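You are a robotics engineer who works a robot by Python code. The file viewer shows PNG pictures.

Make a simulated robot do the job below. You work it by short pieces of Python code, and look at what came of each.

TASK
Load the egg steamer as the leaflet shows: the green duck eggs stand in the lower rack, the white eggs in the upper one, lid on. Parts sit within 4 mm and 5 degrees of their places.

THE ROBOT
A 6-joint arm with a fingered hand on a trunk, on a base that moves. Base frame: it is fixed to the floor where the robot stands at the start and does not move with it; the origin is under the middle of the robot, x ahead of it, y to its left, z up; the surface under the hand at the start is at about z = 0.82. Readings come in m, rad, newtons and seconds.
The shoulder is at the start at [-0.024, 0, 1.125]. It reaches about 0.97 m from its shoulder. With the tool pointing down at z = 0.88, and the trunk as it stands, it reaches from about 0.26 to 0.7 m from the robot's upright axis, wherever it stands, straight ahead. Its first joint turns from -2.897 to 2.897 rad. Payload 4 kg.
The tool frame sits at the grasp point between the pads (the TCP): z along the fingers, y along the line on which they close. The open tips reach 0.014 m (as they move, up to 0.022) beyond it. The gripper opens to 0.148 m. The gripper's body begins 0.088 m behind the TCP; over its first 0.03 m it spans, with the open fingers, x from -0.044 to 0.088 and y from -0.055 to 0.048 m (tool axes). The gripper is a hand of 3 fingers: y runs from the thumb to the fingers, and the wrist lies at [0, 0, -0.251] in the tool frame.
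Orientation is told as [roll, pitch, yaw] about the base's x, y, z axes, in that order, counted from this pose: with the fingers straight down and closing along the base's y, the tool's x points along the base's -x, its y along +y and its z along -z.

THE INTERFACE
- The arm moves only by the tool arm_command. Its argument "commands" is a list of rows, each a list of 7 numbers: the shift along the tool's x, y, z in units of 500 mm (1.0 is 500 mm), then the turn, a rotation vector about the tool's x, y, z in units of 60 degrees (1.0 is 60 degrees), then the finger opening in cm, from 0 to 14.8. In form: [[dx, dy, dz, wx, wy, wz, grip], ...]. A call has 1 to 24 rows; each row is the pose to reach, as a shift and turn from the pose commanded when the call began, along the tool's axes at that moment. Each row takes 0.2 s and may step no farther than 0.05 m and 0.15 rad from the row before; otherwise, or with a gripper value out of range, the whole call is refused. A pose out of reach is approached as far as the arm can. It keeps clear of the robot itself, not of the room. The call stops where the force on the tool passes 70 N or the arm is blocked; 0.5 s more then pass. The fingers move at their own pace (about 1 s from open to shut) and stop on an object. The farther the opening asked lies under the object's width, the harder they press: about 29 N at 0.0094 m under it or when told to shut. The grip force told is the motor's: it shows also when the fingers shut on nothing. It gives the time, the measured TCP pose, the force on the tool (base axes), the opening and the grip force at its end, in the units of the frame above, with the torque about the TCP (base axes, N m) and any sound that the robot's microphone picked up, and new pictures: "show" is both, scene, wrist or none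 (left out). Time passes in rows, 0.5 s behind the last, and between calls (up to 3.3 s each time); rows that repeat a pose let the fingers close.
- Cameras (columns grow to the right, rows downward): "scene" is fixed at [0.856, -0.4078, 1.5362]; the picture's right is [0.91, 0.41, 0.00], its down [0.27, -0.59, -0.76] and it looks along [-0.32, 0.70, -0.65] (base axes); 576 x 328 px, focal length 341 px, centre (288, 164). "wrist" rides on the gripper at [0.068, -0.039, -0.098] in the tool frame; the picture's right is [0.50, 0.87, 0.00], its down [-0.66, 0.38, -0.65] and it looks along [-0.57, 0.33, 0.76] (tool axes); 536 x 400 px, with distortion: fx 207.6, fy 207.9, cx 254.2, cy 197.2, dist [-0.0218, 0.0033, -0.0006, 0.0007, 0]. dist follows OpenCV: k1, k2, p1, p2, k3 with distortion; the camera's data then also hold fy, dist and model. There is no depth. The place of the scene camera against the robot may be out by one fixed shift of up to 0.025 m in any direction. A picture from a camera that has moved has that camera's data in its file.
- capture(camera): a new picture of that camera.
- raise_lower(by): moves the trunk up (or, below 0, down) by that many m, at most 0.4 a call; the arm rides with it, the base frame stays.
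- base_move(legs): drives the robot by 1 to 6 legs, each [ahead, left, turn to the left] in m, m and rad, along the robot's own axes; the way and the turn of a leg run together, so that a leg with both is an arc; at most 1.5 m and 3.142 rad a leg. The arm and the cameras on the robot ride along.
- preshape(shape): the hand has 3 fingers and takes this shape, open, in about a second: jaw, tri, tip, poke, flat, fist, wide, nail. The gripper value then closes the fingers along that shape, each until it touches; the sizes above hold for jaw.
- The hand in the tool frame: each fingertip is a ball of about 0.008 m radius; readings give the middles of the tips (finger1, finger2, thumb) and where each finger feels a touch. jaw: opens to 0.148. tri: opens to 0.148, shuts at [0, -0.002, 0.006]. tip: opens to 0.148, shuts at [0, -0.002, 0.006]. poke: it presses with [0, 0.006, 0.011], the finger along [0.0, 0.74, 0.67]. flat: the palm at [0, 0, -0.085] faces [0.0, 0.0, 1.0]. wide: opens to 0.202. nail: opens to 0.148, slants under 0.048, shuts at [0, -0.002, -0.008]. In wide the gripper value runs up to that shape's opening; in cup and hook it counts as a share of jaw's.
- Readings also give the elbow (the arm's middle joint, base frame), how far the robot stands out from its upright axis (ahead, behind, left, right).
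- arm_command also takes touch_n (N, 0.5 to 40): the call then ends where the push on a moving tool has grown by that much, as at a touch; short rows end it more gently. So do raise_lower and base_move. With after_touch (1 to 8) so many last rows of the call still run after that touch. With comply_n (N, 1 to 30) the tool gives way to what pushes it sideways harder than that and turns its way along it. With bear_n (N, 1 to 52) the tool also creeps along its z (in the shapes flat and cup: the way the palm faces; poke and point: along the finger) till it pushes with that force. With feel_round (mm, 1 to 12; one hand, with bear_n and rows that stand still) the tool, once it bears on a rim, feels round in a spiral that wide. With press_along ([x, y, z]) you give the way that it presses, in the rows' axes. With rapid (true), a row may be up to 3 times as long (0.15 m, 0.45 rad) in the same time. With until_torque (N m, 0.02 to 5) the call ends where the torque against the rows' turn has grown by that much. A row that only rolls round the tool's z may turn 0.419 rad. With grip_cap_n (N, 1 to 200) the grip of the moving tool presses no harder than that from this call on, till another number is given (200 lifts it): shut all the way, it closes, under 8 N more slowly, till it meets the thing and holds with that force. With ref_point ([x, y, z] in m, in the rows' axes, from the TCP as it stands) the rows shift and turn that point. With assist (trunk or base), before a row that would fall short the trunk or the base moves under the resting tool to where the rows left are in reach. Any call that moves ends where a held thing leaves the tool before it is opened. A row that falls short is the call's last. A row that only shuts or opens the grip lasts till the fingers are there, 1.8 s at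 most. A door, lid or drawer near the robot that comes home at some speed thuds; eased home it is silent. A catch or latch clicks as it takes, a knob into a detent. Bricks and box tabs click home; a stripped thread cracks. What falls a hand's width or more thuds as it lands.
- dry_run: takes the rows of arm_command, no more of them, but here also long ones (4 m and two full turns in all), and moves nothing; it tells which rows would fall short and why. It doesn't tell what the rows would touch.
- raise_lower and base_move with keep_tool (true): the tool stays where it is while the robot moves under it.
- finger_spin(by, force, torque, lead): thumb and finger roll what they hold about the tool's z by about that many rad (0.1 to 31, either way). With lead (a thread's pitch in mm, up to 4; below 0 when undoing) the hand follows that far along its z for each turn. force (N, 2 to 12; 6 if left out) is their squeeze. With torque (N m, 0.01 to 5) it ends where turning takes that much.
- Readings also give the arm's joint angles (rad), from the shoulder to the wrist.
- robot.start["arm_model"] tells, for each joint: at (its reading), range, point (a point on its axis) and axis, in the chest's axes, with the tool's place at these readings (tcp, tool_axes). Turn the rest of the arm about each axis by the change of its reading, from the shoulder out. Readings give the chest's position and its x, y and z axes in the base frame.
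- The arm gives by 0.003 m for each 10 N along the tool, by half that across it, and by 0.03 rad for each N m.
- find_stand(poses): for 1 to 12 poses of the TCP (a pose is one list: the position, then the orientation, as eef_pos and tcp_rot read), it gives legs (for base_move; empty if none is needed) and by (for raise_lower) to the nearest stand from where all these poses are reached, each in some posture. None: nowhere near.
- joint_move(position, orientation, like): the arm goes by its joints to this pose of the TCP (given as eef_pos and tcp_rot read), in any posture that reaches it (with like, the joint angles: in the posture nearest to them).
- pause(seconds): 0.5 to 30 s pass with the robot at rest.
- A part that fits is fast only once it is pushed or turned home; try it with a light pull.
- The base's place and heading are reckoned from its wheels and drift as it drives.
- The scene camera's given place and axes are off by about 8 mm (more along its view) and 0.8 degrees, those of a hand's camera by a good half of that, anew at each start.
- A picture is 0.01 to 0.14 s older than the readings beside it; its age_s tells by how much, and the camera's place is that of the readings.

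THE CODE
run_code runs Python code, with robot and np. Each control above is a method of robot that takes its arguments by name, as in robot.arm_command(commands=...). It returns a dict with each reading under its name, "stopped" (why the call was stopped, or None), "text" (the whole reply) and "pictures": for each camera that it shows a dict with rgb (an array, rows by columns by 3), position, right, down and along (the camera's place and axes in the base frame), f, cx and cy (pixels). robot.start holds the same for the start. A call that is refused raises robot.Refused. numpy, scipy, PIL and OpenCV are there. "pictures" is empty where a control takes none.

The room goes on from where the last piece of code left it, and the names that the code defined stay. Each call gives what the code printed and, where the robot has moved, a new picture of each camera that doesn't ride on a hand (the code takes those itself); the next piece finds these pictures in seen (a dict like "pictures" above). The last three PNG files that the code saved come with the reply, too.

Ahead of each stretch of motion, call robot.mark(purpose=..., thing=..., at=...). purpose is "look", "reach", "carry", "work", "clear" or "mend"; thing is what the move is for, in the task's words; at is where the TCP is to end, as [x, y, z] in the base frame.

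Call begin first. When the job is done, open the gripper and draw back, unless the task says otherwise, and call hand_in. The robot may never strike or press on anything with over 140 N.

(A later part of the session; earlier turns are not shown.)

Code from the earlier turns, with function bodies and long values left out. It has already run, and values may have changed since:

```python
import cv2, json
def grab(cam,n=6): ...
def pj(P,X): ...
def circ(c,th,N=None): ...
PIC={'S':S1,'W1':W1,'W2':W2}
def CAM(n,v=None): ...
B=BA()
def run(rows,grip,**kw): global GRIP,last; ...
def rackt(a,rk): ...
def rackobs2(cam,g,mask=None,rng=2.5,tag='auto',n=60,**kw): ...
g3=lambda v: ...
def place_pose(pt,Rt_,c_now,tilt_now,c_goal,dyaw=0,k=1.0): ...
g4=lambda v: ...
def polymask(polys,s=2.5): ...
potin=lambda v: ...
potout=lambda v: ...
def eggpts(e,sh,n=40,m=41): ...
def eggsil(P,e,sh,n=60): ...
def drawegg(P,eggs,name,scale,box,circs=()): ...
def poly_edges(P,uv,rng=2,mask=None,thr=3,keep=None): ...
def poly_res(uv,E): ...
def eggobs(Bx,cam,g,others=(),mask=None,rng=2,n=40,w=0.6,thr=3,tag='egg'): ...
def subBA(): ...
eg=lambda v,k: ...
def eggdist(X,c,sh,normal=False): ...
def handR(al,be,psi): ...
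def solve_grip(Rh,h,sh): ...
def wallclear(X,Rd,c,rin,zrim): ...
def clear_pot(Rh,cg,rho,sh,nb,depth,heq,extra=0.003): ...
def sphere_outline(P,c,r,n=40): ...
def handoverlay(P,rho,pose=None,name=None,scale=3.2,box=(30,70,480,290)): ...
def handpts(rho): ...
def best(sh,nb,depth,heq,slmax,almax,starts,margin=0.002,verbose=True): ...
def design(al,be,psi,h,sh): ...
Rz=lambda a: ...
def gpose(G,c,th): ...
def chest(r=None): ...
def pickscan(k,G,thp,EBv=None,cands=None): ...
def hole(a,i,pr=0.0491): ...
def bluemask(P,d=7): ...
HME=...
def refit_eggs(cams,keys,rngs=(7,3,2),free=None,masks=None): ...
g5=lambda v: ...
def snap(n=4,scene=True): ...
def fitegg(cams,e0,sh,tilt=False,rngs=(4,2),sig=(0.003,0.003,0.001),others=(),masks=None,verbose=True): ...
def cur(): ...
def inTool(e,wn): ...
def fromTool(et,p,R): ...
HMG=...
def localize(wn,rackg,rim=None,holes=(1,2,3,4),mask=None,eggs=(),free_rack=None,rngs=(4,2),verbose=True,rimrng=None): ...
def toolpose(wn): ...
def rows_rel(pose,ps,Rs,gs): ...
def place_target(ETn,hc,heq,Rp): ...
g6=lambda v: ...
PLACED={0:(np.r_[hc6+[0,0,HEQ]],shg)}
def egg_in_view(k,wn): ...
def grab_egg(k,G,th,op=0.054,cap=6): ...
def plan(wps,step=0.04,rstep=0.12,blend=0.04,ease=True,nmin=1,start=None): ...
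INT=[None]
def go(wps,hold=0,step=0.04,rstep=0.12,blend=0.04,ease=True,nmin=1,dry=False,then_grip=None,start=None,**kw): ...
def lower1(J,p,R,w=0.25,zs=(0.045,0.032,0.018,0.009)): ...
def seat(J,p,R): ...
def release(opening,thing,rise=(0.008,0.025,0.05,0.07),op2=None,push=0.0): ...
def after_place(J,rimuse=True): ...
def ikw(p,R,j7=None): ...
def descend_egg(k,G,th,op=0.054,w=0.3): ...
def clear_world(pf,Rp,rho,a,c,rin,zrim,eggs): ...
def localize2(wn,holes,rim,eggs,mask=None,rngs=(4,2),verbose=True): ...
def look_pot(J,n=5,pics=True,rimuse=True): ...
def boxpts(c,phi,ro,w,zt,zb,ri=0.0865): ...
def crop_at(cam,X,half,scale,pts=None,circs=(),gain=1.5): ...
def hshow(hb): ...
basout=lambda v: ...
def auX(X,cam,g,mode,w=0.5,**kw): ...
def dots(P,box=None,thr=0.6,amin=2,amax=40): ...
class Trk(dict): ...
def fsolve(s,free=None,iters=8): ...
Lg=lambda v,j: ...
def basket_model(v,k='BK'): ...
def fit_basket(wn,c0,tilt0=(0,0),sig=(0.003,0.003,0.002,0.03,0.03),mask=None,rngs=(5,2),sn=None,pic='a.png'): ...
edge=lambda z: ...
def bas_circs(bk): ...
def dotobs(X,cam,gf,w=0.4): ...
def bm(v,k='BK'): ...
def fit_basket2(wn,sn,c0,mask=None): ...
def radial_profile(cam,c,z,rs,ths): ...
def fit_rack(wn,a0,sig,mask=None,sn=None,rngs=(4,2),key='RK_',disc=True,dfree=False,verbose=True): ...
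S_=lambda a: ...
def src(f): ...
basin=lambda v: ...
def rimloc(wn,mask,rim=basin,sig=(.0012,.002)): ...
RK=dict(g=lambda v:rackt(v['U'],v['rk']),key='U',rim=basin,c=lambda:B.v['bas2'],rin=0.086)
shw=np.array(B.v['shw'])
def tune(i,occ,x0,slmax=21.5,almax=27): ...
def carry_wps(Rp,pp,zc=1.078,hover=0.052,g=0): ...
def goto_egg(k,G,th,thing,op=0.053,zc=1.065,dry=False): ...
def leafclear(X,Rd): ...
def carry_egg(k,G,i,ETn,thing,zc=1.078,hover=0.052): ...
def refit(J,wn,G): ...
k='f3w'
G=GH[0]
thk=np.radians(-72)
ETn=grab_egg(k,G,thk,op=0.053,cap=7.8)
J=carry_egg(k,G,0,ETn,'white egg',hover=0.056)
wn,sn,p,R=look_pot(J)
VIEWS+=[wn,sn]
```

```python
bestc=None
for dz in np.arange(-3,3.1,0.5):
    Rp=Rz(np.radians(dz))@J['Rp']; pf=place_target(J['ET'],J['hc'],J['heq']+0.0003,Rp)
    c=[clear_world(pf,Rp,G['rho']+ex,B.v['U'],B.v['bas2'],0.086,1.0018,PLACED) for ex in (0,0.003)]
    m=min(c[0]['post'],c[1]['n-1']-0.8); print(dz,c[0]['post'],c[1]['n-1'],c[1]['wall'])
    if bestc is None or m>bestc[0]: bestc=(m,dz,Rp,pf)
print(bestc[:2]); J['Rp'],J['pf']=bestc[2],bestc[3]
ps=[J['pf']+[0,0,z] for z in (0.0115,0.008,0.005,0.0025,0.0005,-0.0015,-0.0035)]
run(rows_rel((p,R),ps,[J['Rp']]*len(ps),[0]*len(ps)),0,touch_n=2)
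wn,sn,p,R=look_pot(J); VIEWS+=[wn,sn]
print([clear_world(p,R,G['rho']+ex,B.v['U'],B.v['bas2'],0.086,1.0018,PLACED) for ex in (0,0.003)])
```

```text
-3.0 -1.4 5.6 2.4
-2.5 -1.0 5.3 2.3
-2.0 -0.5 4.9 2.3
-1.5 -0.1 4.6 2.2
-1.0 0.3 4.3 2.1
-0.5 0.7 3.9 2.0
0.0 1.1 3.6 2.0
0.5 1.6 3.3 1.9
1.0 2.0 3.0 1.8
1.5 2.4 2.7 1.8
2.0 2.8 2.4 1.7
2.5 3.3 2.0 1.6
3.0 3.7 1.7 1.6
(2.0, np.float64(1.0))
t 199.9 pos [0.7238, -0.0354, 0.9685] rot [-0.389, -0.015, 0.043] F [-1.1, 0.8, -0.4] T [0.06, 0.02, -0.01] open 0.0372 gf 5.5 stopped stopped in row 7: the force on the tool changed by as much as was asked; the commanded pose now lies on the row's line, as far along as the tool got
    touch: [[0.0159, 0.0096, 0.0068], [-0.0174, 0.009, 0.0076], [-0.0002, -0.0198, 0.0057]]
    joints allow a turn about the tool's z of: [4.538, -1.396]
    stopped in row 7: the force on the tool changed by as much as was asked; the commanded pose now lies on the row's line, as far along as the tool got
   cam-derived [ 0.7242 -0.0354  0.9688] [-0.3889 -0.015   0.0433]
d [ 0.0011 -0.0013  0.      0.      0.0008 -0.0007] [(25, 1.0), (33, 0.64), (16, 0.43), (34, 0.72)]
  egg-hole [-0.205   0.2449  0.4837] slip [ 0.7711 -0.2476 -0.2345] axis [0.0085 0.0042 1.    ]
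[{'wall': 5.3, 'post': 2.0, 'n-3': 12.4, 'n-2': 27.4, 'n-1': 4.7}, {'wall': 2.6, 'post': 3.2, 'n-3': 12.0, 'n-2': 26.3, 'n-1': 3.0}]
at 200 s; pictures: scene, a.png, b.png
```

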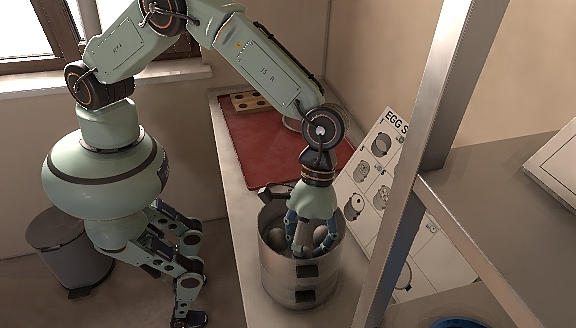

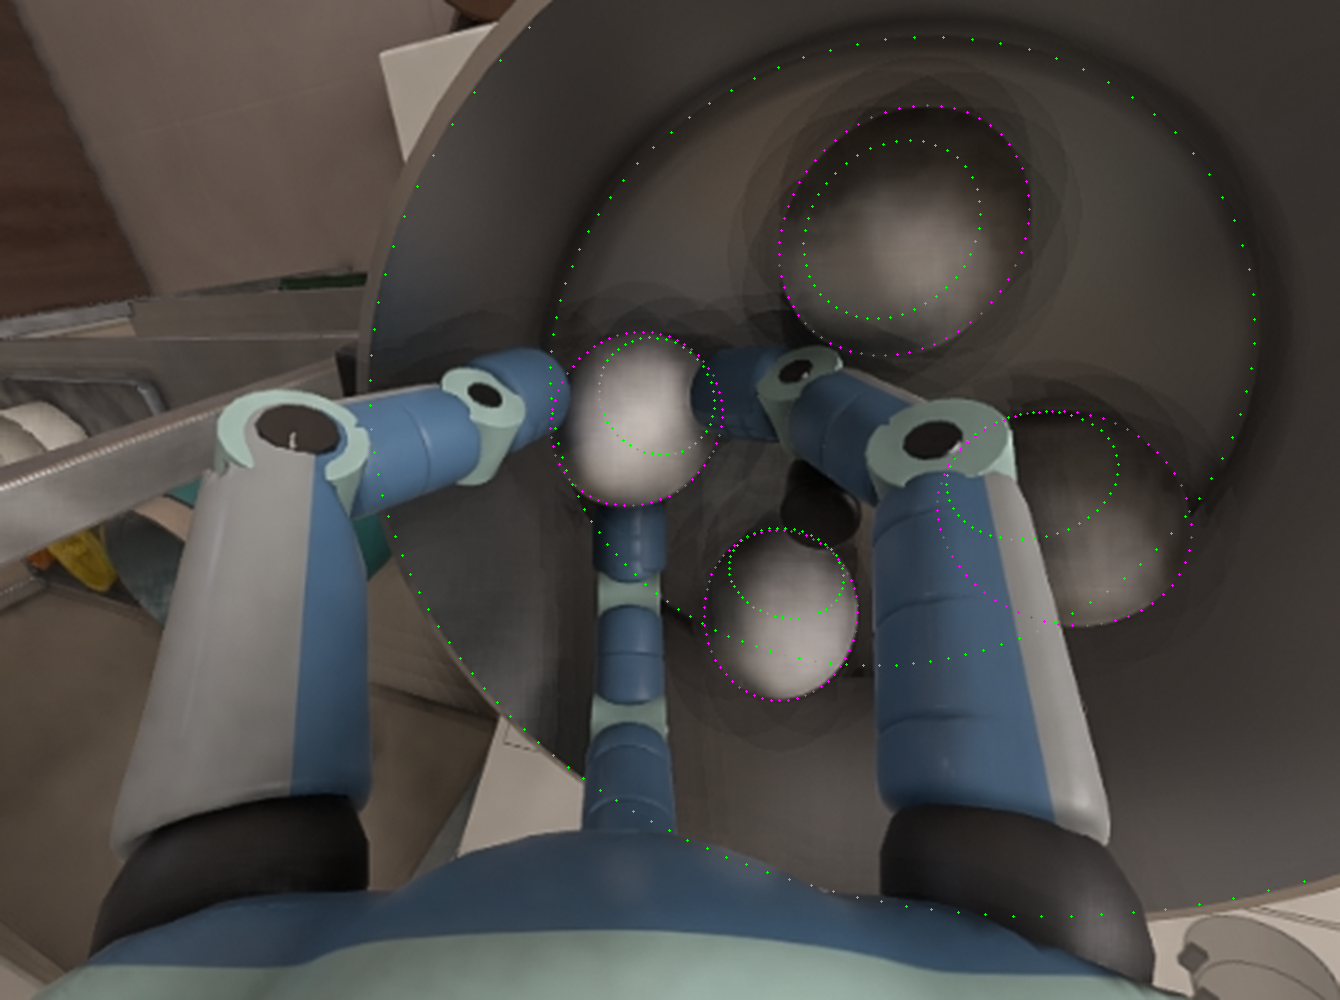

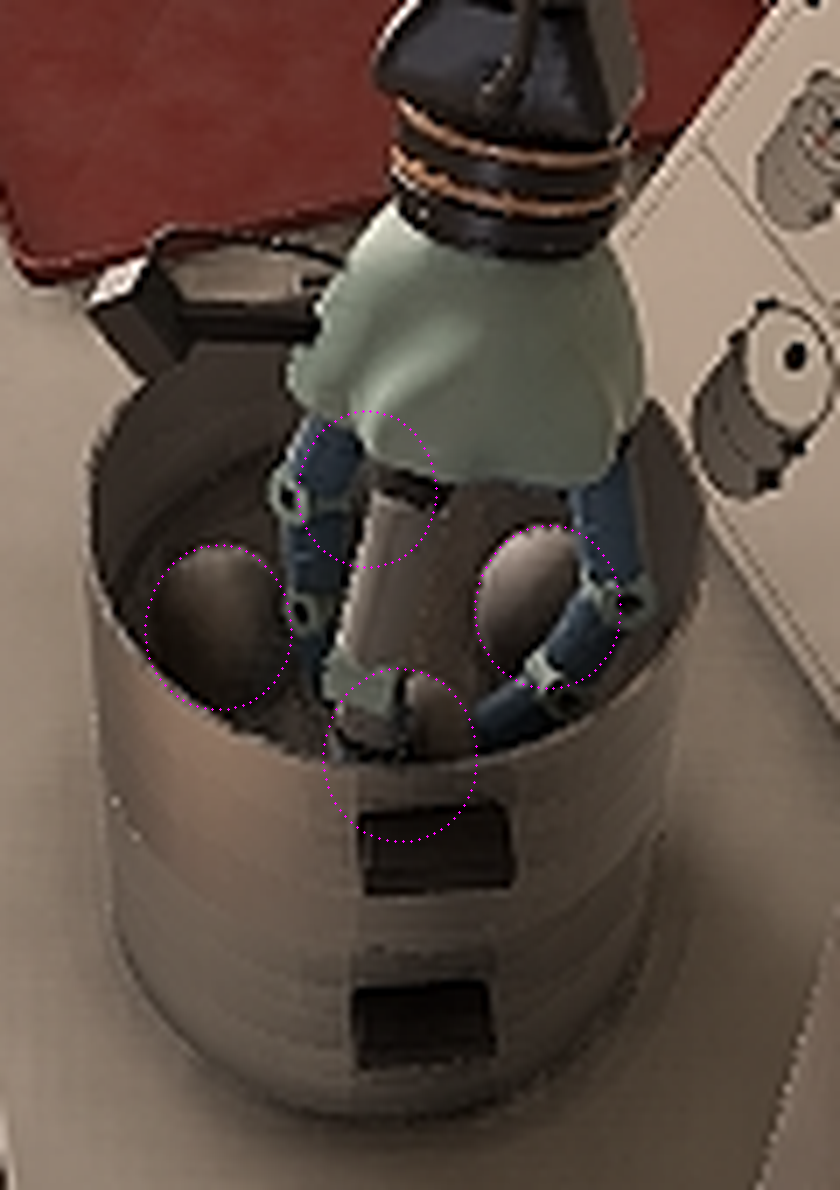

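```python
release(0.043,'white egg',rise=(0.008,0.025,0.055,0.085),op2=0.05,push=0.0005)
wn,sn=after_place(J); VIEWS+=[wn,sn]; WLAST,SLAST=wn,sn
```

```text
t 202.1 pos [0.7221, -0.0365, 1.0525] rot [-0.387, -0.018, 0.046] F [0.2, -0.7, -0.7] T [-0.02, -0.03, -0.01] open 0.0493 gf 0.1 stopped None
    joints allow a turn about the tool's z of: [4.538, -1.396]
   cam-derived [ 0.723  -0.0365  1.0521] [-0.388  -0.0179  0.0452]
d [0.0023 0.0002 0.0019 0.0003 0.0013 0.0002] [(55, 1.11)] 
  rack off centre [-0.7696 -0.3818]
  egg -3 off [ 0.3 -0.1 -0.8] tilt [-7.9 -5. ] +- [2.8 3.7]
  egg -2 off [ 0.9 -1.8 -0.2] tilt [-18.2  -3.2] +- [4.5 3.3]
  egg -1 off [ 1.4  2.1 -1. ] tilt [-0.2 -0.1] +- [3.9 0.7]
  egg 0 off [ 0.9  2.1 -0.4] tilt [ 2.4 -3.6] +- [2.5 2.2]
at 202 s; pictures: scene, a.png, b.png
```

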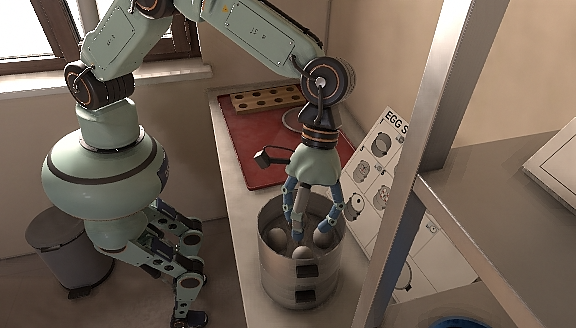

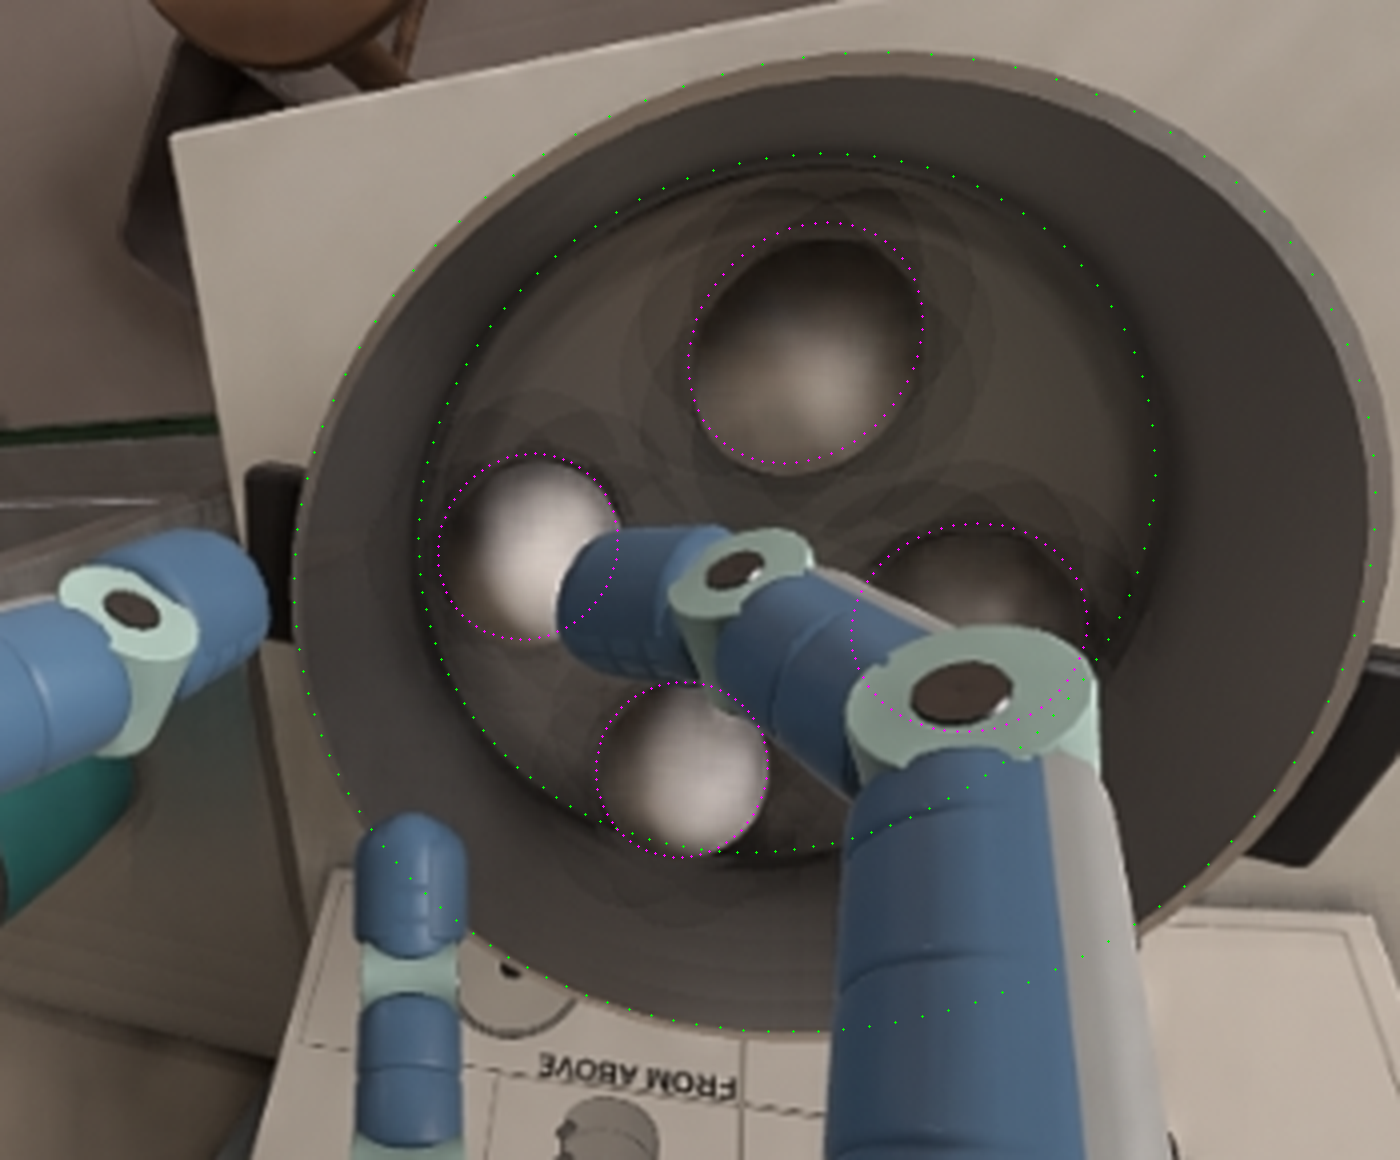

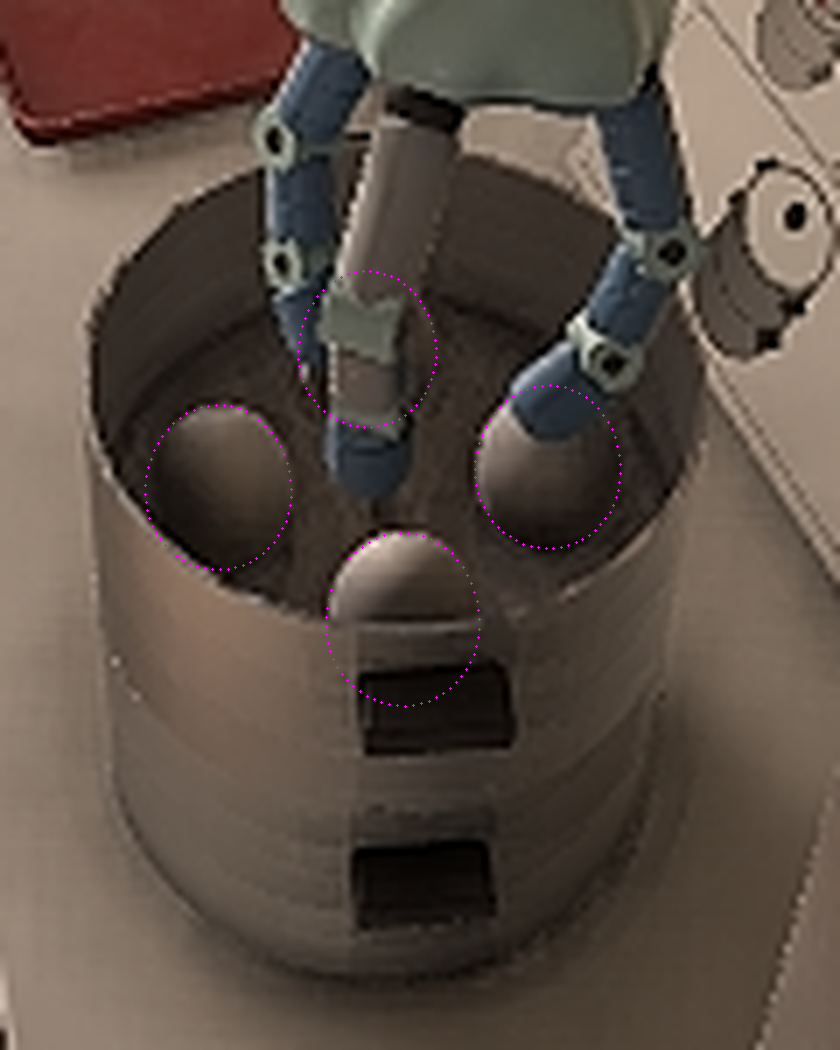

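```python
B.v['dW82']=np.zeros(6)
localize2('W82',[],False,list(PLACED.values()),mask=HME|bluemask(PIC['W82'],7))
basout=lambda v:[*v['bas2'][:3],v['bas'][3]+v['bwall'][0],v['bas2'][3],v['bas2'][4]]
present={'W72':[-3,-2],'W73':[-3,-2],'W74':[-3,-2,-1],'W75':[-3,-2,-1],'W79':[-3,-2,-1],'W80':[-3,-2,-1],'W81':[-3,-2,-1,0],'W82':[-3,-2,-1,0],'S3eggs':[-3,-2,-1],'S82':[0],'W68':[-3,-2],'W60':[-3]}
def multifit(present,hand):
    X=subBA(); fr=[]
    for j in PLACED: X.add('E%d'%j,[*PLACED[j][0],0,0],[.001,.001,.0005,.15,.15]); fr.append('E%d'%j)
    for c in present:
        if c[0]=='W': X.add('d'+c,np.zeros(6),[.0012]*3+[.002]*3); X.v['d'+c]=B.v['d'+c].copy(); fr.append('d'+c)
    X.add('shw',B.v['shw'],[0.0002,0.0004,0.0004]); fr.append('shw')
    for rng in (2,1.5):
        X.obs=[]
        for c,js in present.items():
            m=hand(c)
            if c[0]=='W':
                auX(X,c,basin,1,n=90,rng=2,thr=5,w=0.2,mask=m)
                if c not in ('W74','W81') : pass
            for j in js:
                oth=[(X.v['E%d'%o],shw) for o in js if o!=j]
                mm=m
                if c[0]=='S':
                    mm=np.ones_like(m); cv2.fillPoly(mm,[pj(CAM(c),circ([*B.v['bas2'][:3],0.083],np.linspace(0,6.28,60))).round().astype(np.int32)],0); mm=mm|m
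                eggobs(X,c,lambda v,j=j:(v['E%d'%j],v['shw']),oth,mask=mm,rng=rng,n=60 if c[0]=='W' else 36,thr=2.5,w=0.5,tag=j)
        fsolve(X,fr)
    for j in PLACED:
        e=X.v['E%d'%j]; print(j,'off',((e[:3]-PLACED[j][0])*1000).round(1),'tilt',np.degrees(e[3:]).round(1),'+-',np.degrees(X.sd['E%d'%j][3:]).round(1),sum(len(o['E']) for o in X.obs if o['tag']==j))
    print(X.v['shw']); return X
def hand(c):
    if c[0]=='S': return bluemask(PIC[c],3)
    return (HME if c in ('W60','W68','W75','W82') else HMG)|bluemask(PIC[c],7)
X=multifit(present,hand)
drawegg(CAM('W82',X.v),[(X.v['E%d'%j],X.v['shw']) for j in PLACED],'a.png',4,(150,0,500,290),circs=RK['g'](B.v)[:1]+[basin(B.v),basout(B.v)])
```

```text
d [ 0.0007 -0.0009 -0.0008  0.0004  0.0007 -0.0003] [(18, 0.64), (12, 0.97), (40, 0.51), (26, 0.35)]
-3 off [ 0.1 -0.1 -0.4] tilt [ 2.8 -2.7] +- [0.7 1. ] 430
-2 off [ 0.2 -0.3  0.1] tilt [1.5 1. ] +- [1.  1.1] 194
-1 off [ 0.2  0.4 -0.2] tilt [-1.2  1.1] +- [1.4 0.5] 278
0 off [ 0.2  0.4 -0. ] tilt [ 0.4 -1.7] +- [2.8 2.4] 56
[0.0216 0.0301 0.0241]
at 202 s; pictures: a.png
```

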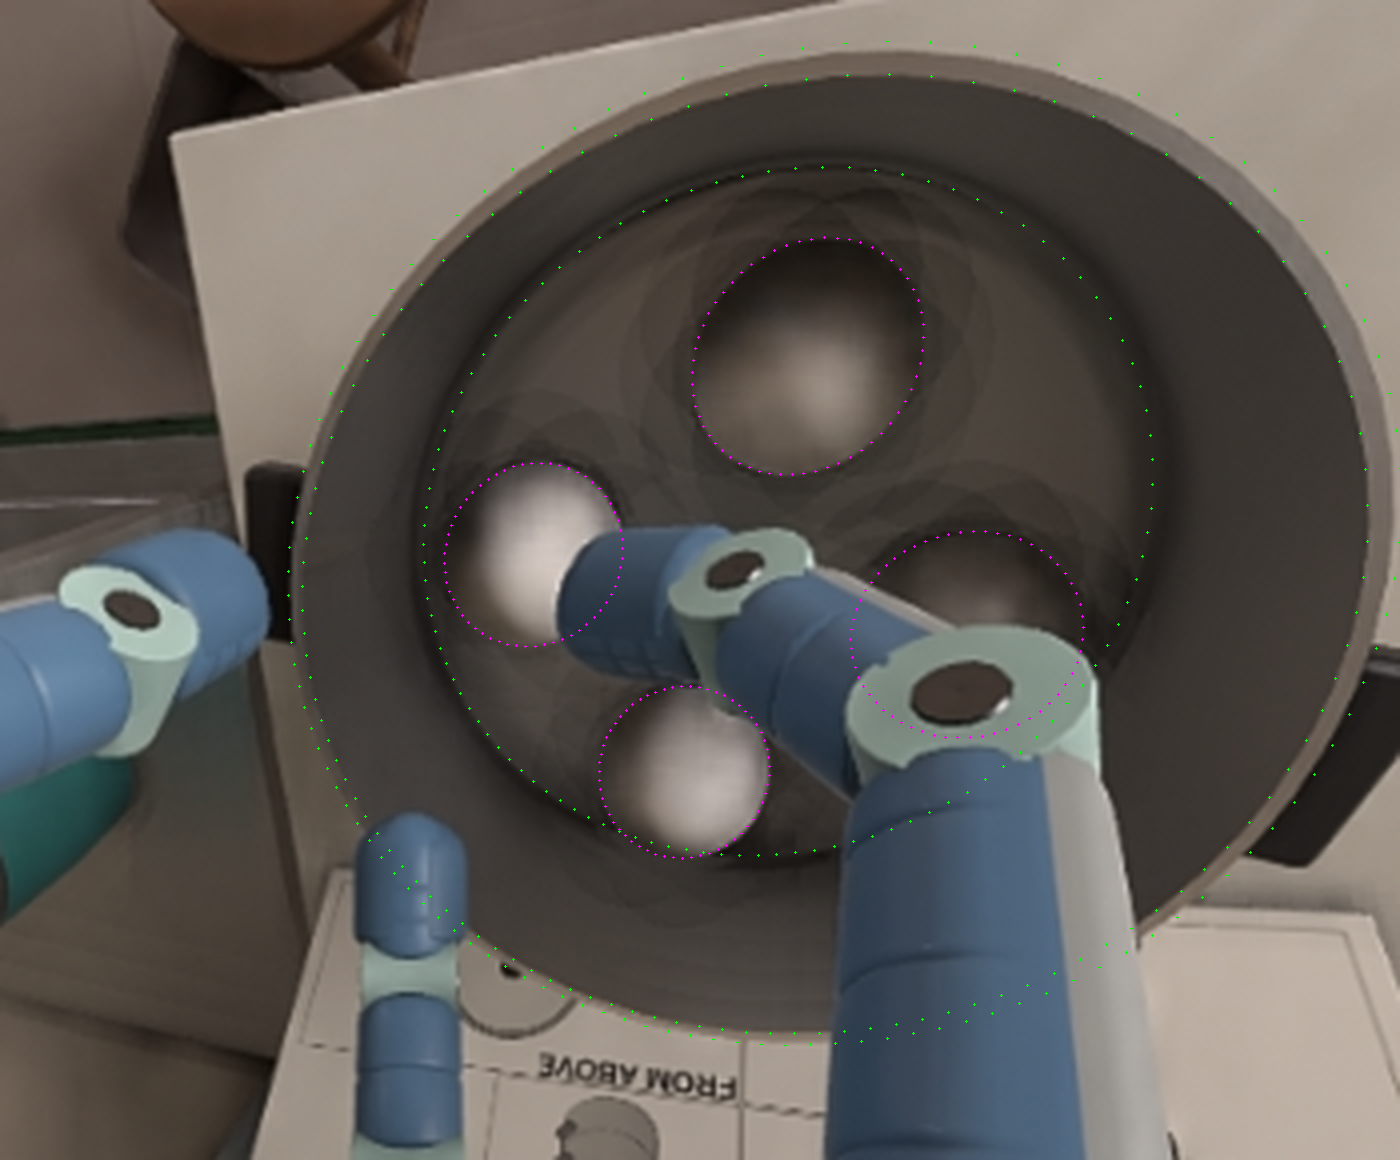

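```python
from PIL import Image
def eggcrop(c,X,e_list,half=45,scale=6,gain=2.0):
    P=CAM(c,X.v); uv0=pj(P,np.array([e_list[0][0][:3]]))[0]; u0,v0=int(uv0[0])-half,int(uv0[1])-half
    im=np.asarray(PIC[c]['rgb'],float); im=np.pad(im,((60,60),(60,60),(0,0)))[v0+60:v0+60+2*half,u0+60:u0+60+2*half]
    l=np.log(im.mean(2)+8); lo,hi=np.percentile(l,[1,99.5]); g=np.clip((l-lo)/(hi-lo),0,1)*255
    g=cv2.resize(g.astype(np.uint8),None,fx=scale,fy=scale,interpolation=cv2.INTER_CUBIC); g=np.dstack([g]*3).copy()
    for (e,sh),col in zip(e_list,[(255,0,255),(0,255,0)]):
        for u,v in pj(P,eggsil(P,e,sh,48)): cv2.circle(g,(int(round((u-u0+0.5)*scale-0.5)),int(round((v-v0+0.5)*scale-0.5))),1,col,-1)
    return g
e=X.v['E-3']; ims=[eggcrop(c,X,[(e,X.v['shw']),(np.r_[e[:3],0,0],X.v['shw'])],half=42,scale=6) for c in ['W73','W74','W75','W80','W81','W82']]
Image.fromarray(np.vstack([np.hstack(ims[:3]),np.hstack(ims[3:])])).save('a.png')
for c in ['W60','W72','W73','W74','W75','W79','W80','W81','W82','S3eggs']:
    Y=subBA(); Y.v.update(X.v); Y.add('e',[*e[:3],0,0],[.0005,.0005,.0005,.15,.15]); Y.obs=[]
    eggobs(Y,c,lambda v:(v['e'],v['shw']),[],mask=hand(c),rng=2,n=60 if c[0]=='W' else 36,thr=2.5,w=0.5); fsolve(Y,['e'])
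    print(c,((Y.v['e'][:3]-e[:3])*1000).round(1),np.degrees(Y.v['e'][3:]).round(1),np.degrees(Y.sd['e'][3:]).round(1),[(len(o['E']),round(float(np.std(o['f'](CAM(c,Y.v),Y.v))),2)) for o in Y.obs])
```

```text
W60 [ 0.1 -0.  -0. ] [ 1.4 -2.6] [3.  2.5] [(40, 0.26)]
W72 [ 0.2  0.  -0. ] [ 4.  -4.1] [2.5 2.3] [(43, 0.58)]
W73 [-0.1  0.1 -0.1] [ 3.4 -1.4] [1.7 1.9] [(46, 0.56)]
W74 [-0.1  0.  -0.1] [ 3.1 -0.6] [1.5 1.9] [(47, 0.57)]
W75 [0.2 0.  0. ] [ 3.7 -3.4] [2.9 2.6] [(49, 0.25)]
W79 [-0.  0.  0.] [ 2.3 -2.9] [2.9 3.6] [(29, 0.32)]
W80 [-0.1 -0.1 -0. ] [ 2.  -1.7] [1.7 2. ] [(52, 0.37)]
W81 [-0. -0. -0.] [ 2.5 -2.4] [1.6 1.8] [(50, 0.43)]
W82 [ 0.  -0.1 -0. ] [ 1.4 -4.4] [3.2 4.6] [(29, 0.39)]
S3eggs [ 0.1 -0.2 -0.2] [-1.8 -3. ] [4.2 4.6] [(35, 0.5)]
at 202 s; pictures: a.png
```

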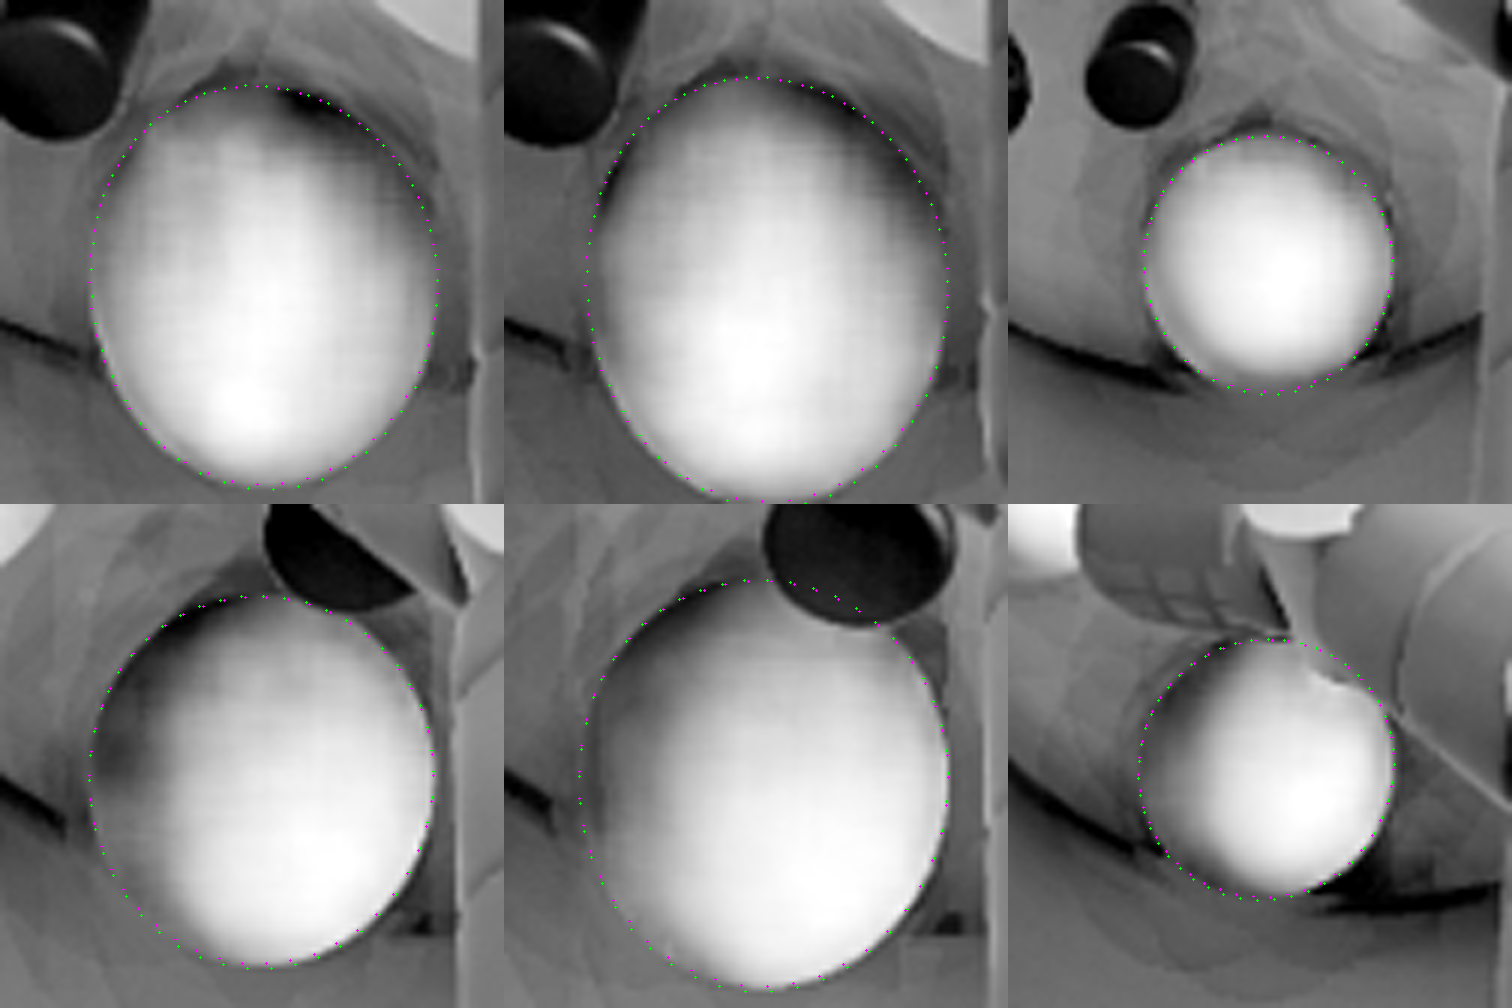

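```python
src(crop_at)
lc=np.array([*B.v['lid'][:2],0.86])
cands=[]
for c in PIC:
    if c[0]!='W': continue
    try: P=CAM(c)
    except Exception: continue
    d=lc-P['position']; 
    if d@P['along']<0.03: continue
    uv=pj(P,lc[None])[0]
    if 15<uv[0]<520 and 15<uv[1]<385 and np.linalg.norm(d)<0.45: cands.append((c,uv.round(),round(float(np.linalg.norm(d)),3)))
print(cands)
```

```text
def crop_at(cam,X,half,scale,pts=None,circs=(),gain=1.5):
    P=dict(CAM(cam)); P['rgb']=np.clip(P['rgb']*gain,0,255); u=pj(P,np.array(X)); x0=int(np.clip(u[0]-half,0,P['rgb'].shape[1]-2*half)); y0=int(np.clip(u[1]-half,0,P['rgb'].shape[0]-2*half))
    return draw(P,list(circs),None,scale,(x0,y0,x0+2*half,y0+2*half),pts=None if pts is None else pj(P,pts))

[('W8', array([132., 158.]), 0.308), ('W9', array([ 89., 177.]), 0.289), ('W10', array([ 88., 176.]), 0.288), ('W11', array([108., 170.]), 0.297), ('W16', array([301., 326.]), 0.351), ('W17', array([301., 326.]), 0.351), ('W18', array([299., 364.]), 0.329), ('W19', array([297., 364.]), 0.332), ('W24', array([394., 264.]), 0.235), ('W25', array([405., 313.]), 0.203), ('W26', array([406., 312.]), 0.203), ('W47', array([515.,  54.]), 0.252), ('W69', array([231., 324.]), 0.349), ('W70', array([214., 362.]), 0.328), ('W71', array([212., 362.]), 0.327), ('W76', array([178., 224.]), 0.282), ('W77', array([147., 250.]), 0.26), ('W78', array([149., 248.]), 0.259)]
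at 202 s; pictures: none, as the robot has not moved
```

```python
L=B.v['lid']
cs=[[*L[:2],L[2],L[3]],[*L[:2],0.850,0.012],[*L[:2],0.866,0.015],[*L[:2],0.880,0.015]]
ims=[np.array(crop_at(c,[*L[:2],0.862],32,8,circs=[],gain=2.2)) for c in ['W24','W25','W76','W77','W9','W47']]
Image.fromarray(np.vstack([np.hstack(ims[:3]),np.hstack(ims[3:])])).save('a.png')
ims=[np.array(crop_at(c,[*L[:2],0.862],32,8,circs=cs,gain=2.2)) for c in ['W24','W25','W76','W77','W9','W47']]
Image.fromarray(np.vstack([np.hstack(ims[:3]),np.hstack(ims[3:])])).save('b.png')
ims=[np.array(crop_at(c,[*L[:2],0.85],110,3.5,circs=cs[:1],gain=2.2)) for c in ['W25','W9']]
Image.fromarray(np.hstack(ims)).save('c.png')
```

```text
at 202 s; pictures: a.png, b.png, c.png
```

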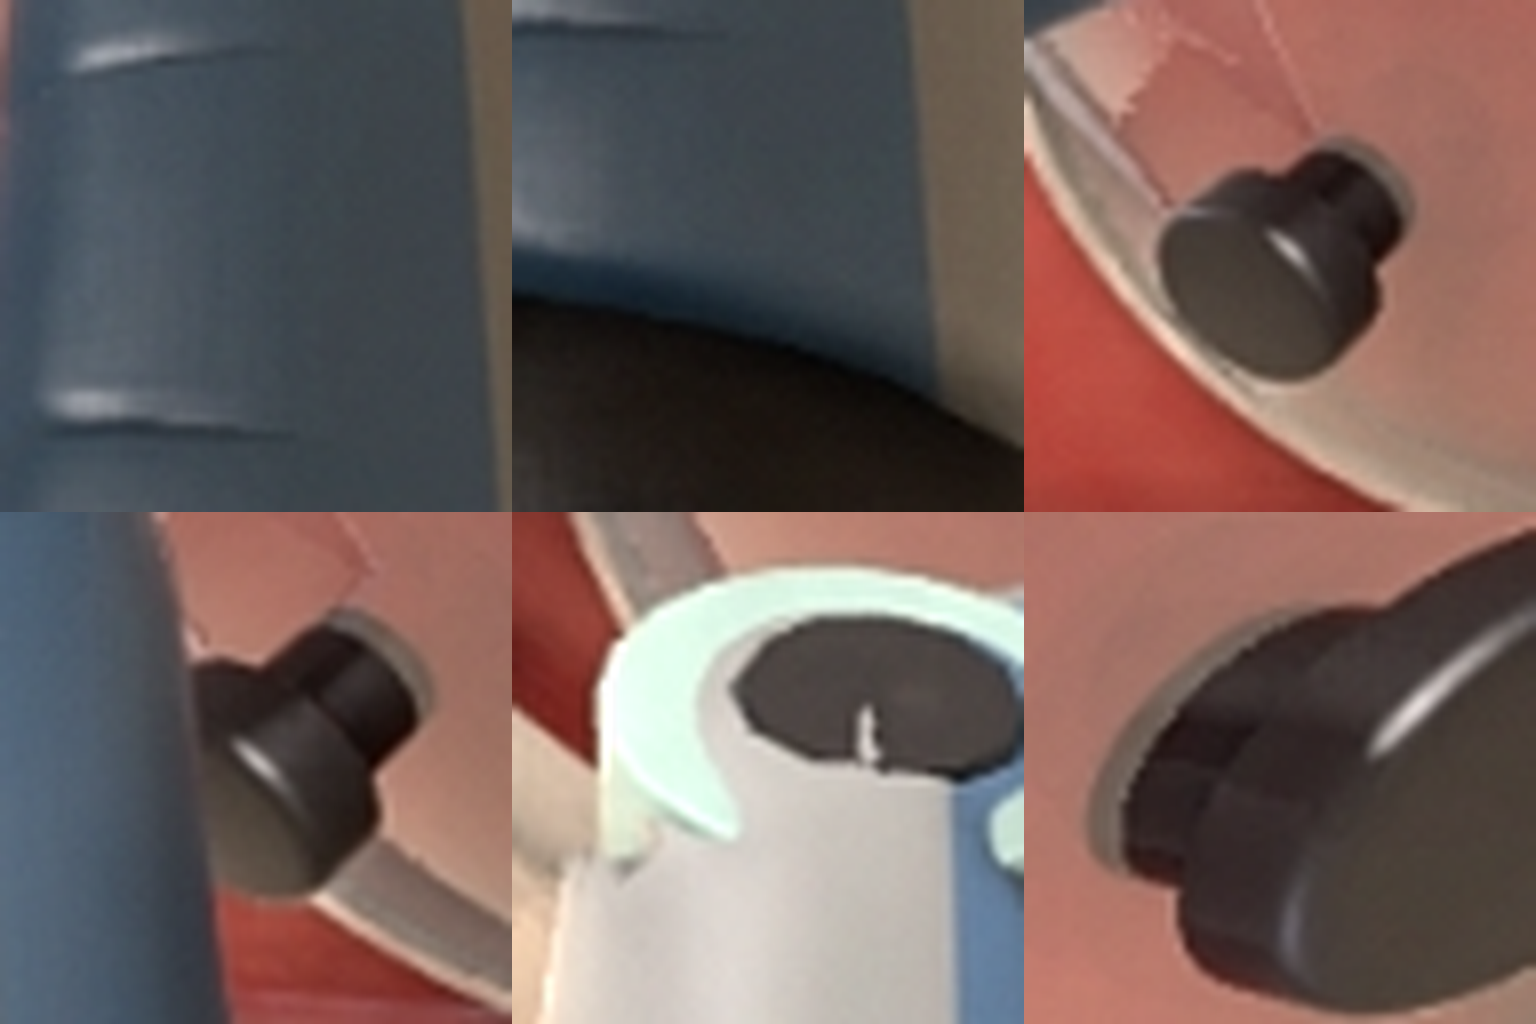

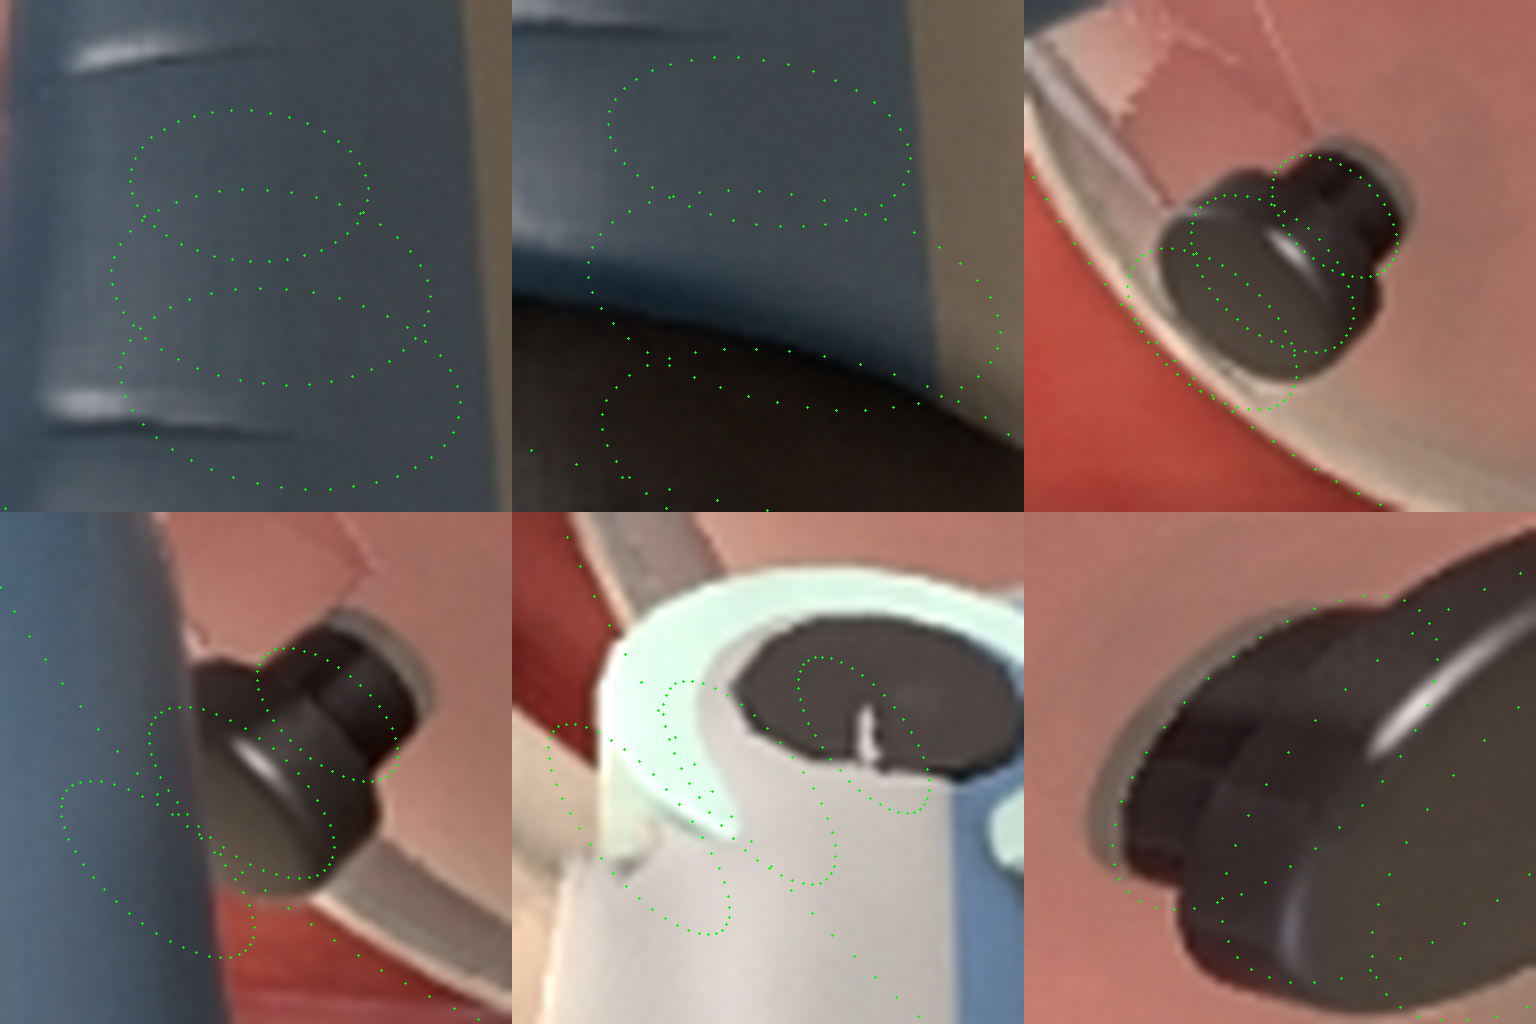

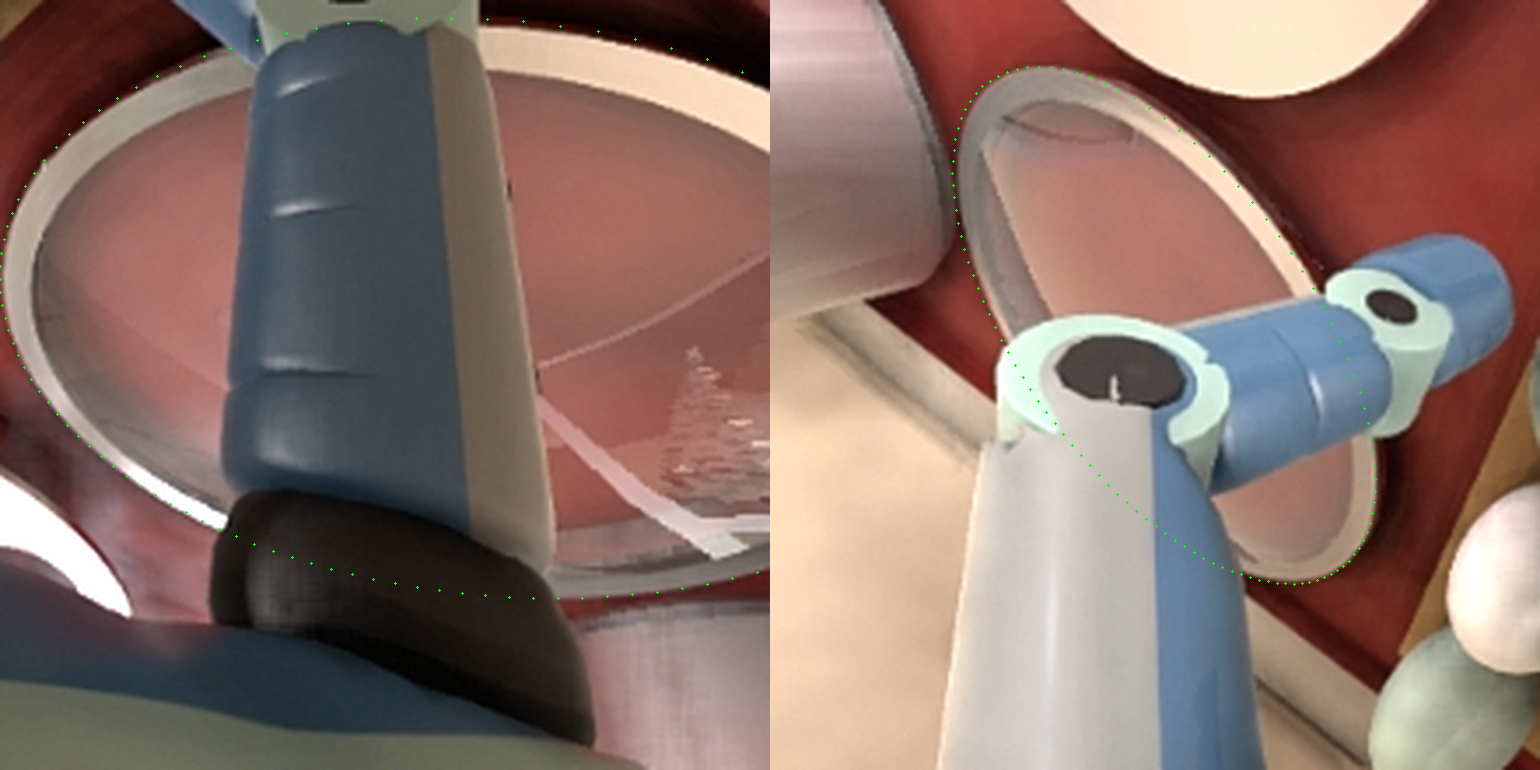

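```python
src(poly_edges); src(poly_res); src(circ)
TH=np.linspace(0,2*np.pi,48,endpoint=False)
def capsil(P,k_,n=60):
    x,y,z1,z2,r=k_[:5]; b=0.002
    pts=np.vstack([circ([x,y,z1,r-b],TH),circ([x,y,z1+b*0.8,r],TH),circ([x,y,z2-b*0.8,r],TH),circ([x,y,z2,r-b],TH)])
    uv=pj(P,pts); from scipy.spatial import ConvexHull
    h=uv[ConvexHull(uv).vertices]; h=np.vstack([h,h[:1]]); s=np.r_[0,np.cumsum(np.linalg.norm(np.diff(h,axis=0),axis=1))]; t=np.linspace(0,s[-1],n,endpoint=False)
    return np.c_[np.interp(t,s,h[:,0]),np.interp(t,s,h[:,1])]
from scipy.spatial import ConvexHull
def hullres(P,k_,E):
    x,y,z1,z2,r=k_[:5]; b=0.002
    uv=pj(P,np.vstack([circ([x,y,z1,r-b],TH),circ([x,y,z1+b*0.8,r],TH),circ([x,y,z2-b*0.8,r],TH),circ([x,y,z2,r-b],TH)]))
    eq=ConvexHull(uv).equations; return (E[:,:2]@eq[:,:2].T+eq[:,2]).max(1)
def knobobs(X,c,key,rng,mask=None,w=0.5):
    P=CAM(c,X.v); k_=X.v[key]; uv=capsil(P,k_); st=pj(P,np.vstack([circ([k_[0],k_[1],z,0.0125],TH) for z in (k_[2]-0.016,k_[2])])); eq=ConvexHull(st).equations
    keep=(uv@eq[:,:2].T+eq[:,2]).max(1)>0.5
    E=poly_edges(P,uv,rng,mask,6,keep)
    if len(E)>3: X.obs.append(dict(cam=c,f=lambda P,v,E=E:hullres(P,v[key],E),sig=0.4,tag='knob',E=E,w=w))
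PIC['Slid']=PIC['S3eggs']
X=subBA(); X.add('KN',[0.4763,0.5945,0.859,0.872,0.016],[.003,.003,.004,.004,.002]); X.add('LD',[*L,0,0],[.003,.003,.003,.002,.02,.02]); fr=['KN','LD']
vs=['W76','W77','W47','W53','W16','W24','W25','W9']
for c in vs: X.add('d'+c,np.zeros(6),[.0008]*3+[.0012]*3); fr.append('d'+c)
for rng in (4,3,2):
    X.obs=[]
    for c in vs+['Slid']:
        m=(bluemask(PIC[c],7)|HME|HMG) if c[0]=='W' else None
        if c in ('W76','W77','W47','W53','Slid'): knobobs(X,c,'KN',rng if c[0]=='W' else 1.5,m)
        auX(X,c,lambda v:list(v['LD']),-1,n=100,rng=rng if c[0]=='W' else 1.5,thr=6,w=0.3,mask=m)
    fsolve(X,fr)
print(X.v['KN'],X.sd['KN'],X.v['LD'],X.sd['LD'],[(o['cam'],o['tag'],len(o['E']),round(float(np.std(o['f'](CAM(o['cam'],X.v),X.v))),2)) for o in X.obs])
kn=X.v['KN']; B.v['KN']=kn; B.v['LD']=X.v['LD']
for c in vs: B.v['d'+c]=X.v['d'+c]
cs=[list(X.v['LD']),[*kn[:2],kn[2],kn[4]],[*kn[:2],kn[3],kn[4]],[*kn[:2],0.845,0.01]]
ims=[np.array(crop_at(c,[*L[:2],0.862],32,8,circs=cs,gain=2.2)) for c in ['W53','W76','W77','W47','Slid','W16']]
Image.fromarray(np.vstack([np.hstack(ims[:3]),np.hstack(ims[3:])])).save('b.png')
```

```text
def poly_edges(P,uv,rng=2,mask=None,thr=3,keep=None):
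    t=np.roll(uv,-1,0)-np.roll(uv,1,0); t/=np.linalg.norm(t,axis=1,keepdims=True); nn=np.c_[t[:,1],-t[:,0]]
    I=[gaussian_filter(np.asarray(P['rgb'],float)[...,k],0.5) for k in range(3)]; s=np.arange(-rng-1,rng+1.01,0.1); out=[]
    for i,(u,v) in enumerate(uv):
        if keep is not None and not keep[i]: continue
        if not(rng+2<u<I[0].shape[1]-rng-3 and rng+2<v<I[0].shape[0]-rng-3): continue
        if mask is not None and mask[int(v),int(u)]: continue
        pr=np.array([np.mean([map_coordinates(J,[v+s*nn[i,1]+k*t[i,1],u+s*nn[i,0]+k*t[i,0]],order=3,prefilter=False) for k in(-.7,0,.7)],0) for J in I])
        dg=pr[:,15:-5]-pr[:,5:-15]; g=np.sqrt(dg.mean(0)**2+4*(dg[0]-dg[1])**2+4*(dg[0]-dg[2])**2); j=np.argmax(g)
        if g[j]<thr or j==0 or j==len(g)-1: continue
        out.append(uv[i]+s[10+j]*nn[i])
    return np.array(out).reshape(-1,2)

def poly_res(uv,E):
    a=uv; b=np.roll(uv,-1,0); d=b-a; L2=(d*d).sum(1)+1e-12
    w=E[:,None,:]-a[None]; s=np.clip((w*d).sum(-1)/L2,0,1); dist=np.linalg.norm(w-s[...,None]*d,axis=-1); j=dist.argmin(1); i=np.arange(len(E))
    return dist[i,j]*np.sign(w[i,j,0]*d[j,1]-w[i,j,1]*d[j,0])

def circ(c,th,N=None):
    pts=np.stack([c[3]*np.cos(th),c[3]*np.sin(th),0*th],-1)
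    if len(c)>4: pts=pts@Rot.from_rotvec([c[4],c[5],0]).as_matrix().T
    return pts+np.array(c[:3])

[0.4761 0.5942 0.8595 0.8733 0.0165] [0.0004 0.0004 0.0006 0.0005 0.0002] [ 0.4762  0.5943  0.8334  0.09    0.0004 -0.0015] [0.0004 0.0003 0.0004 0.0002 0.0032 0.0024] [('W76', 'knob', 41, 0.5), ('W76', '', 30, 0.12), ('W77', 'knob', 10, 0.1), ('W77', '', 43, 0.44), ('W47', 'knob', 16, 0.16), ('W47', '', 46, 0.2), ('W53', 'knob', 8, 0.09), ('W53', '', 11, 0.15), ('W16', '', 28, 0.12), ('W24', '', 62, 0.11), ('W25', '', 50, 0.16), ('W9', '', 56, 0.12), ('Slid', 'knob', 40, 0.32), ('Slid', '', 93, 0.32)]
at 202 s; pictures: b.png
```

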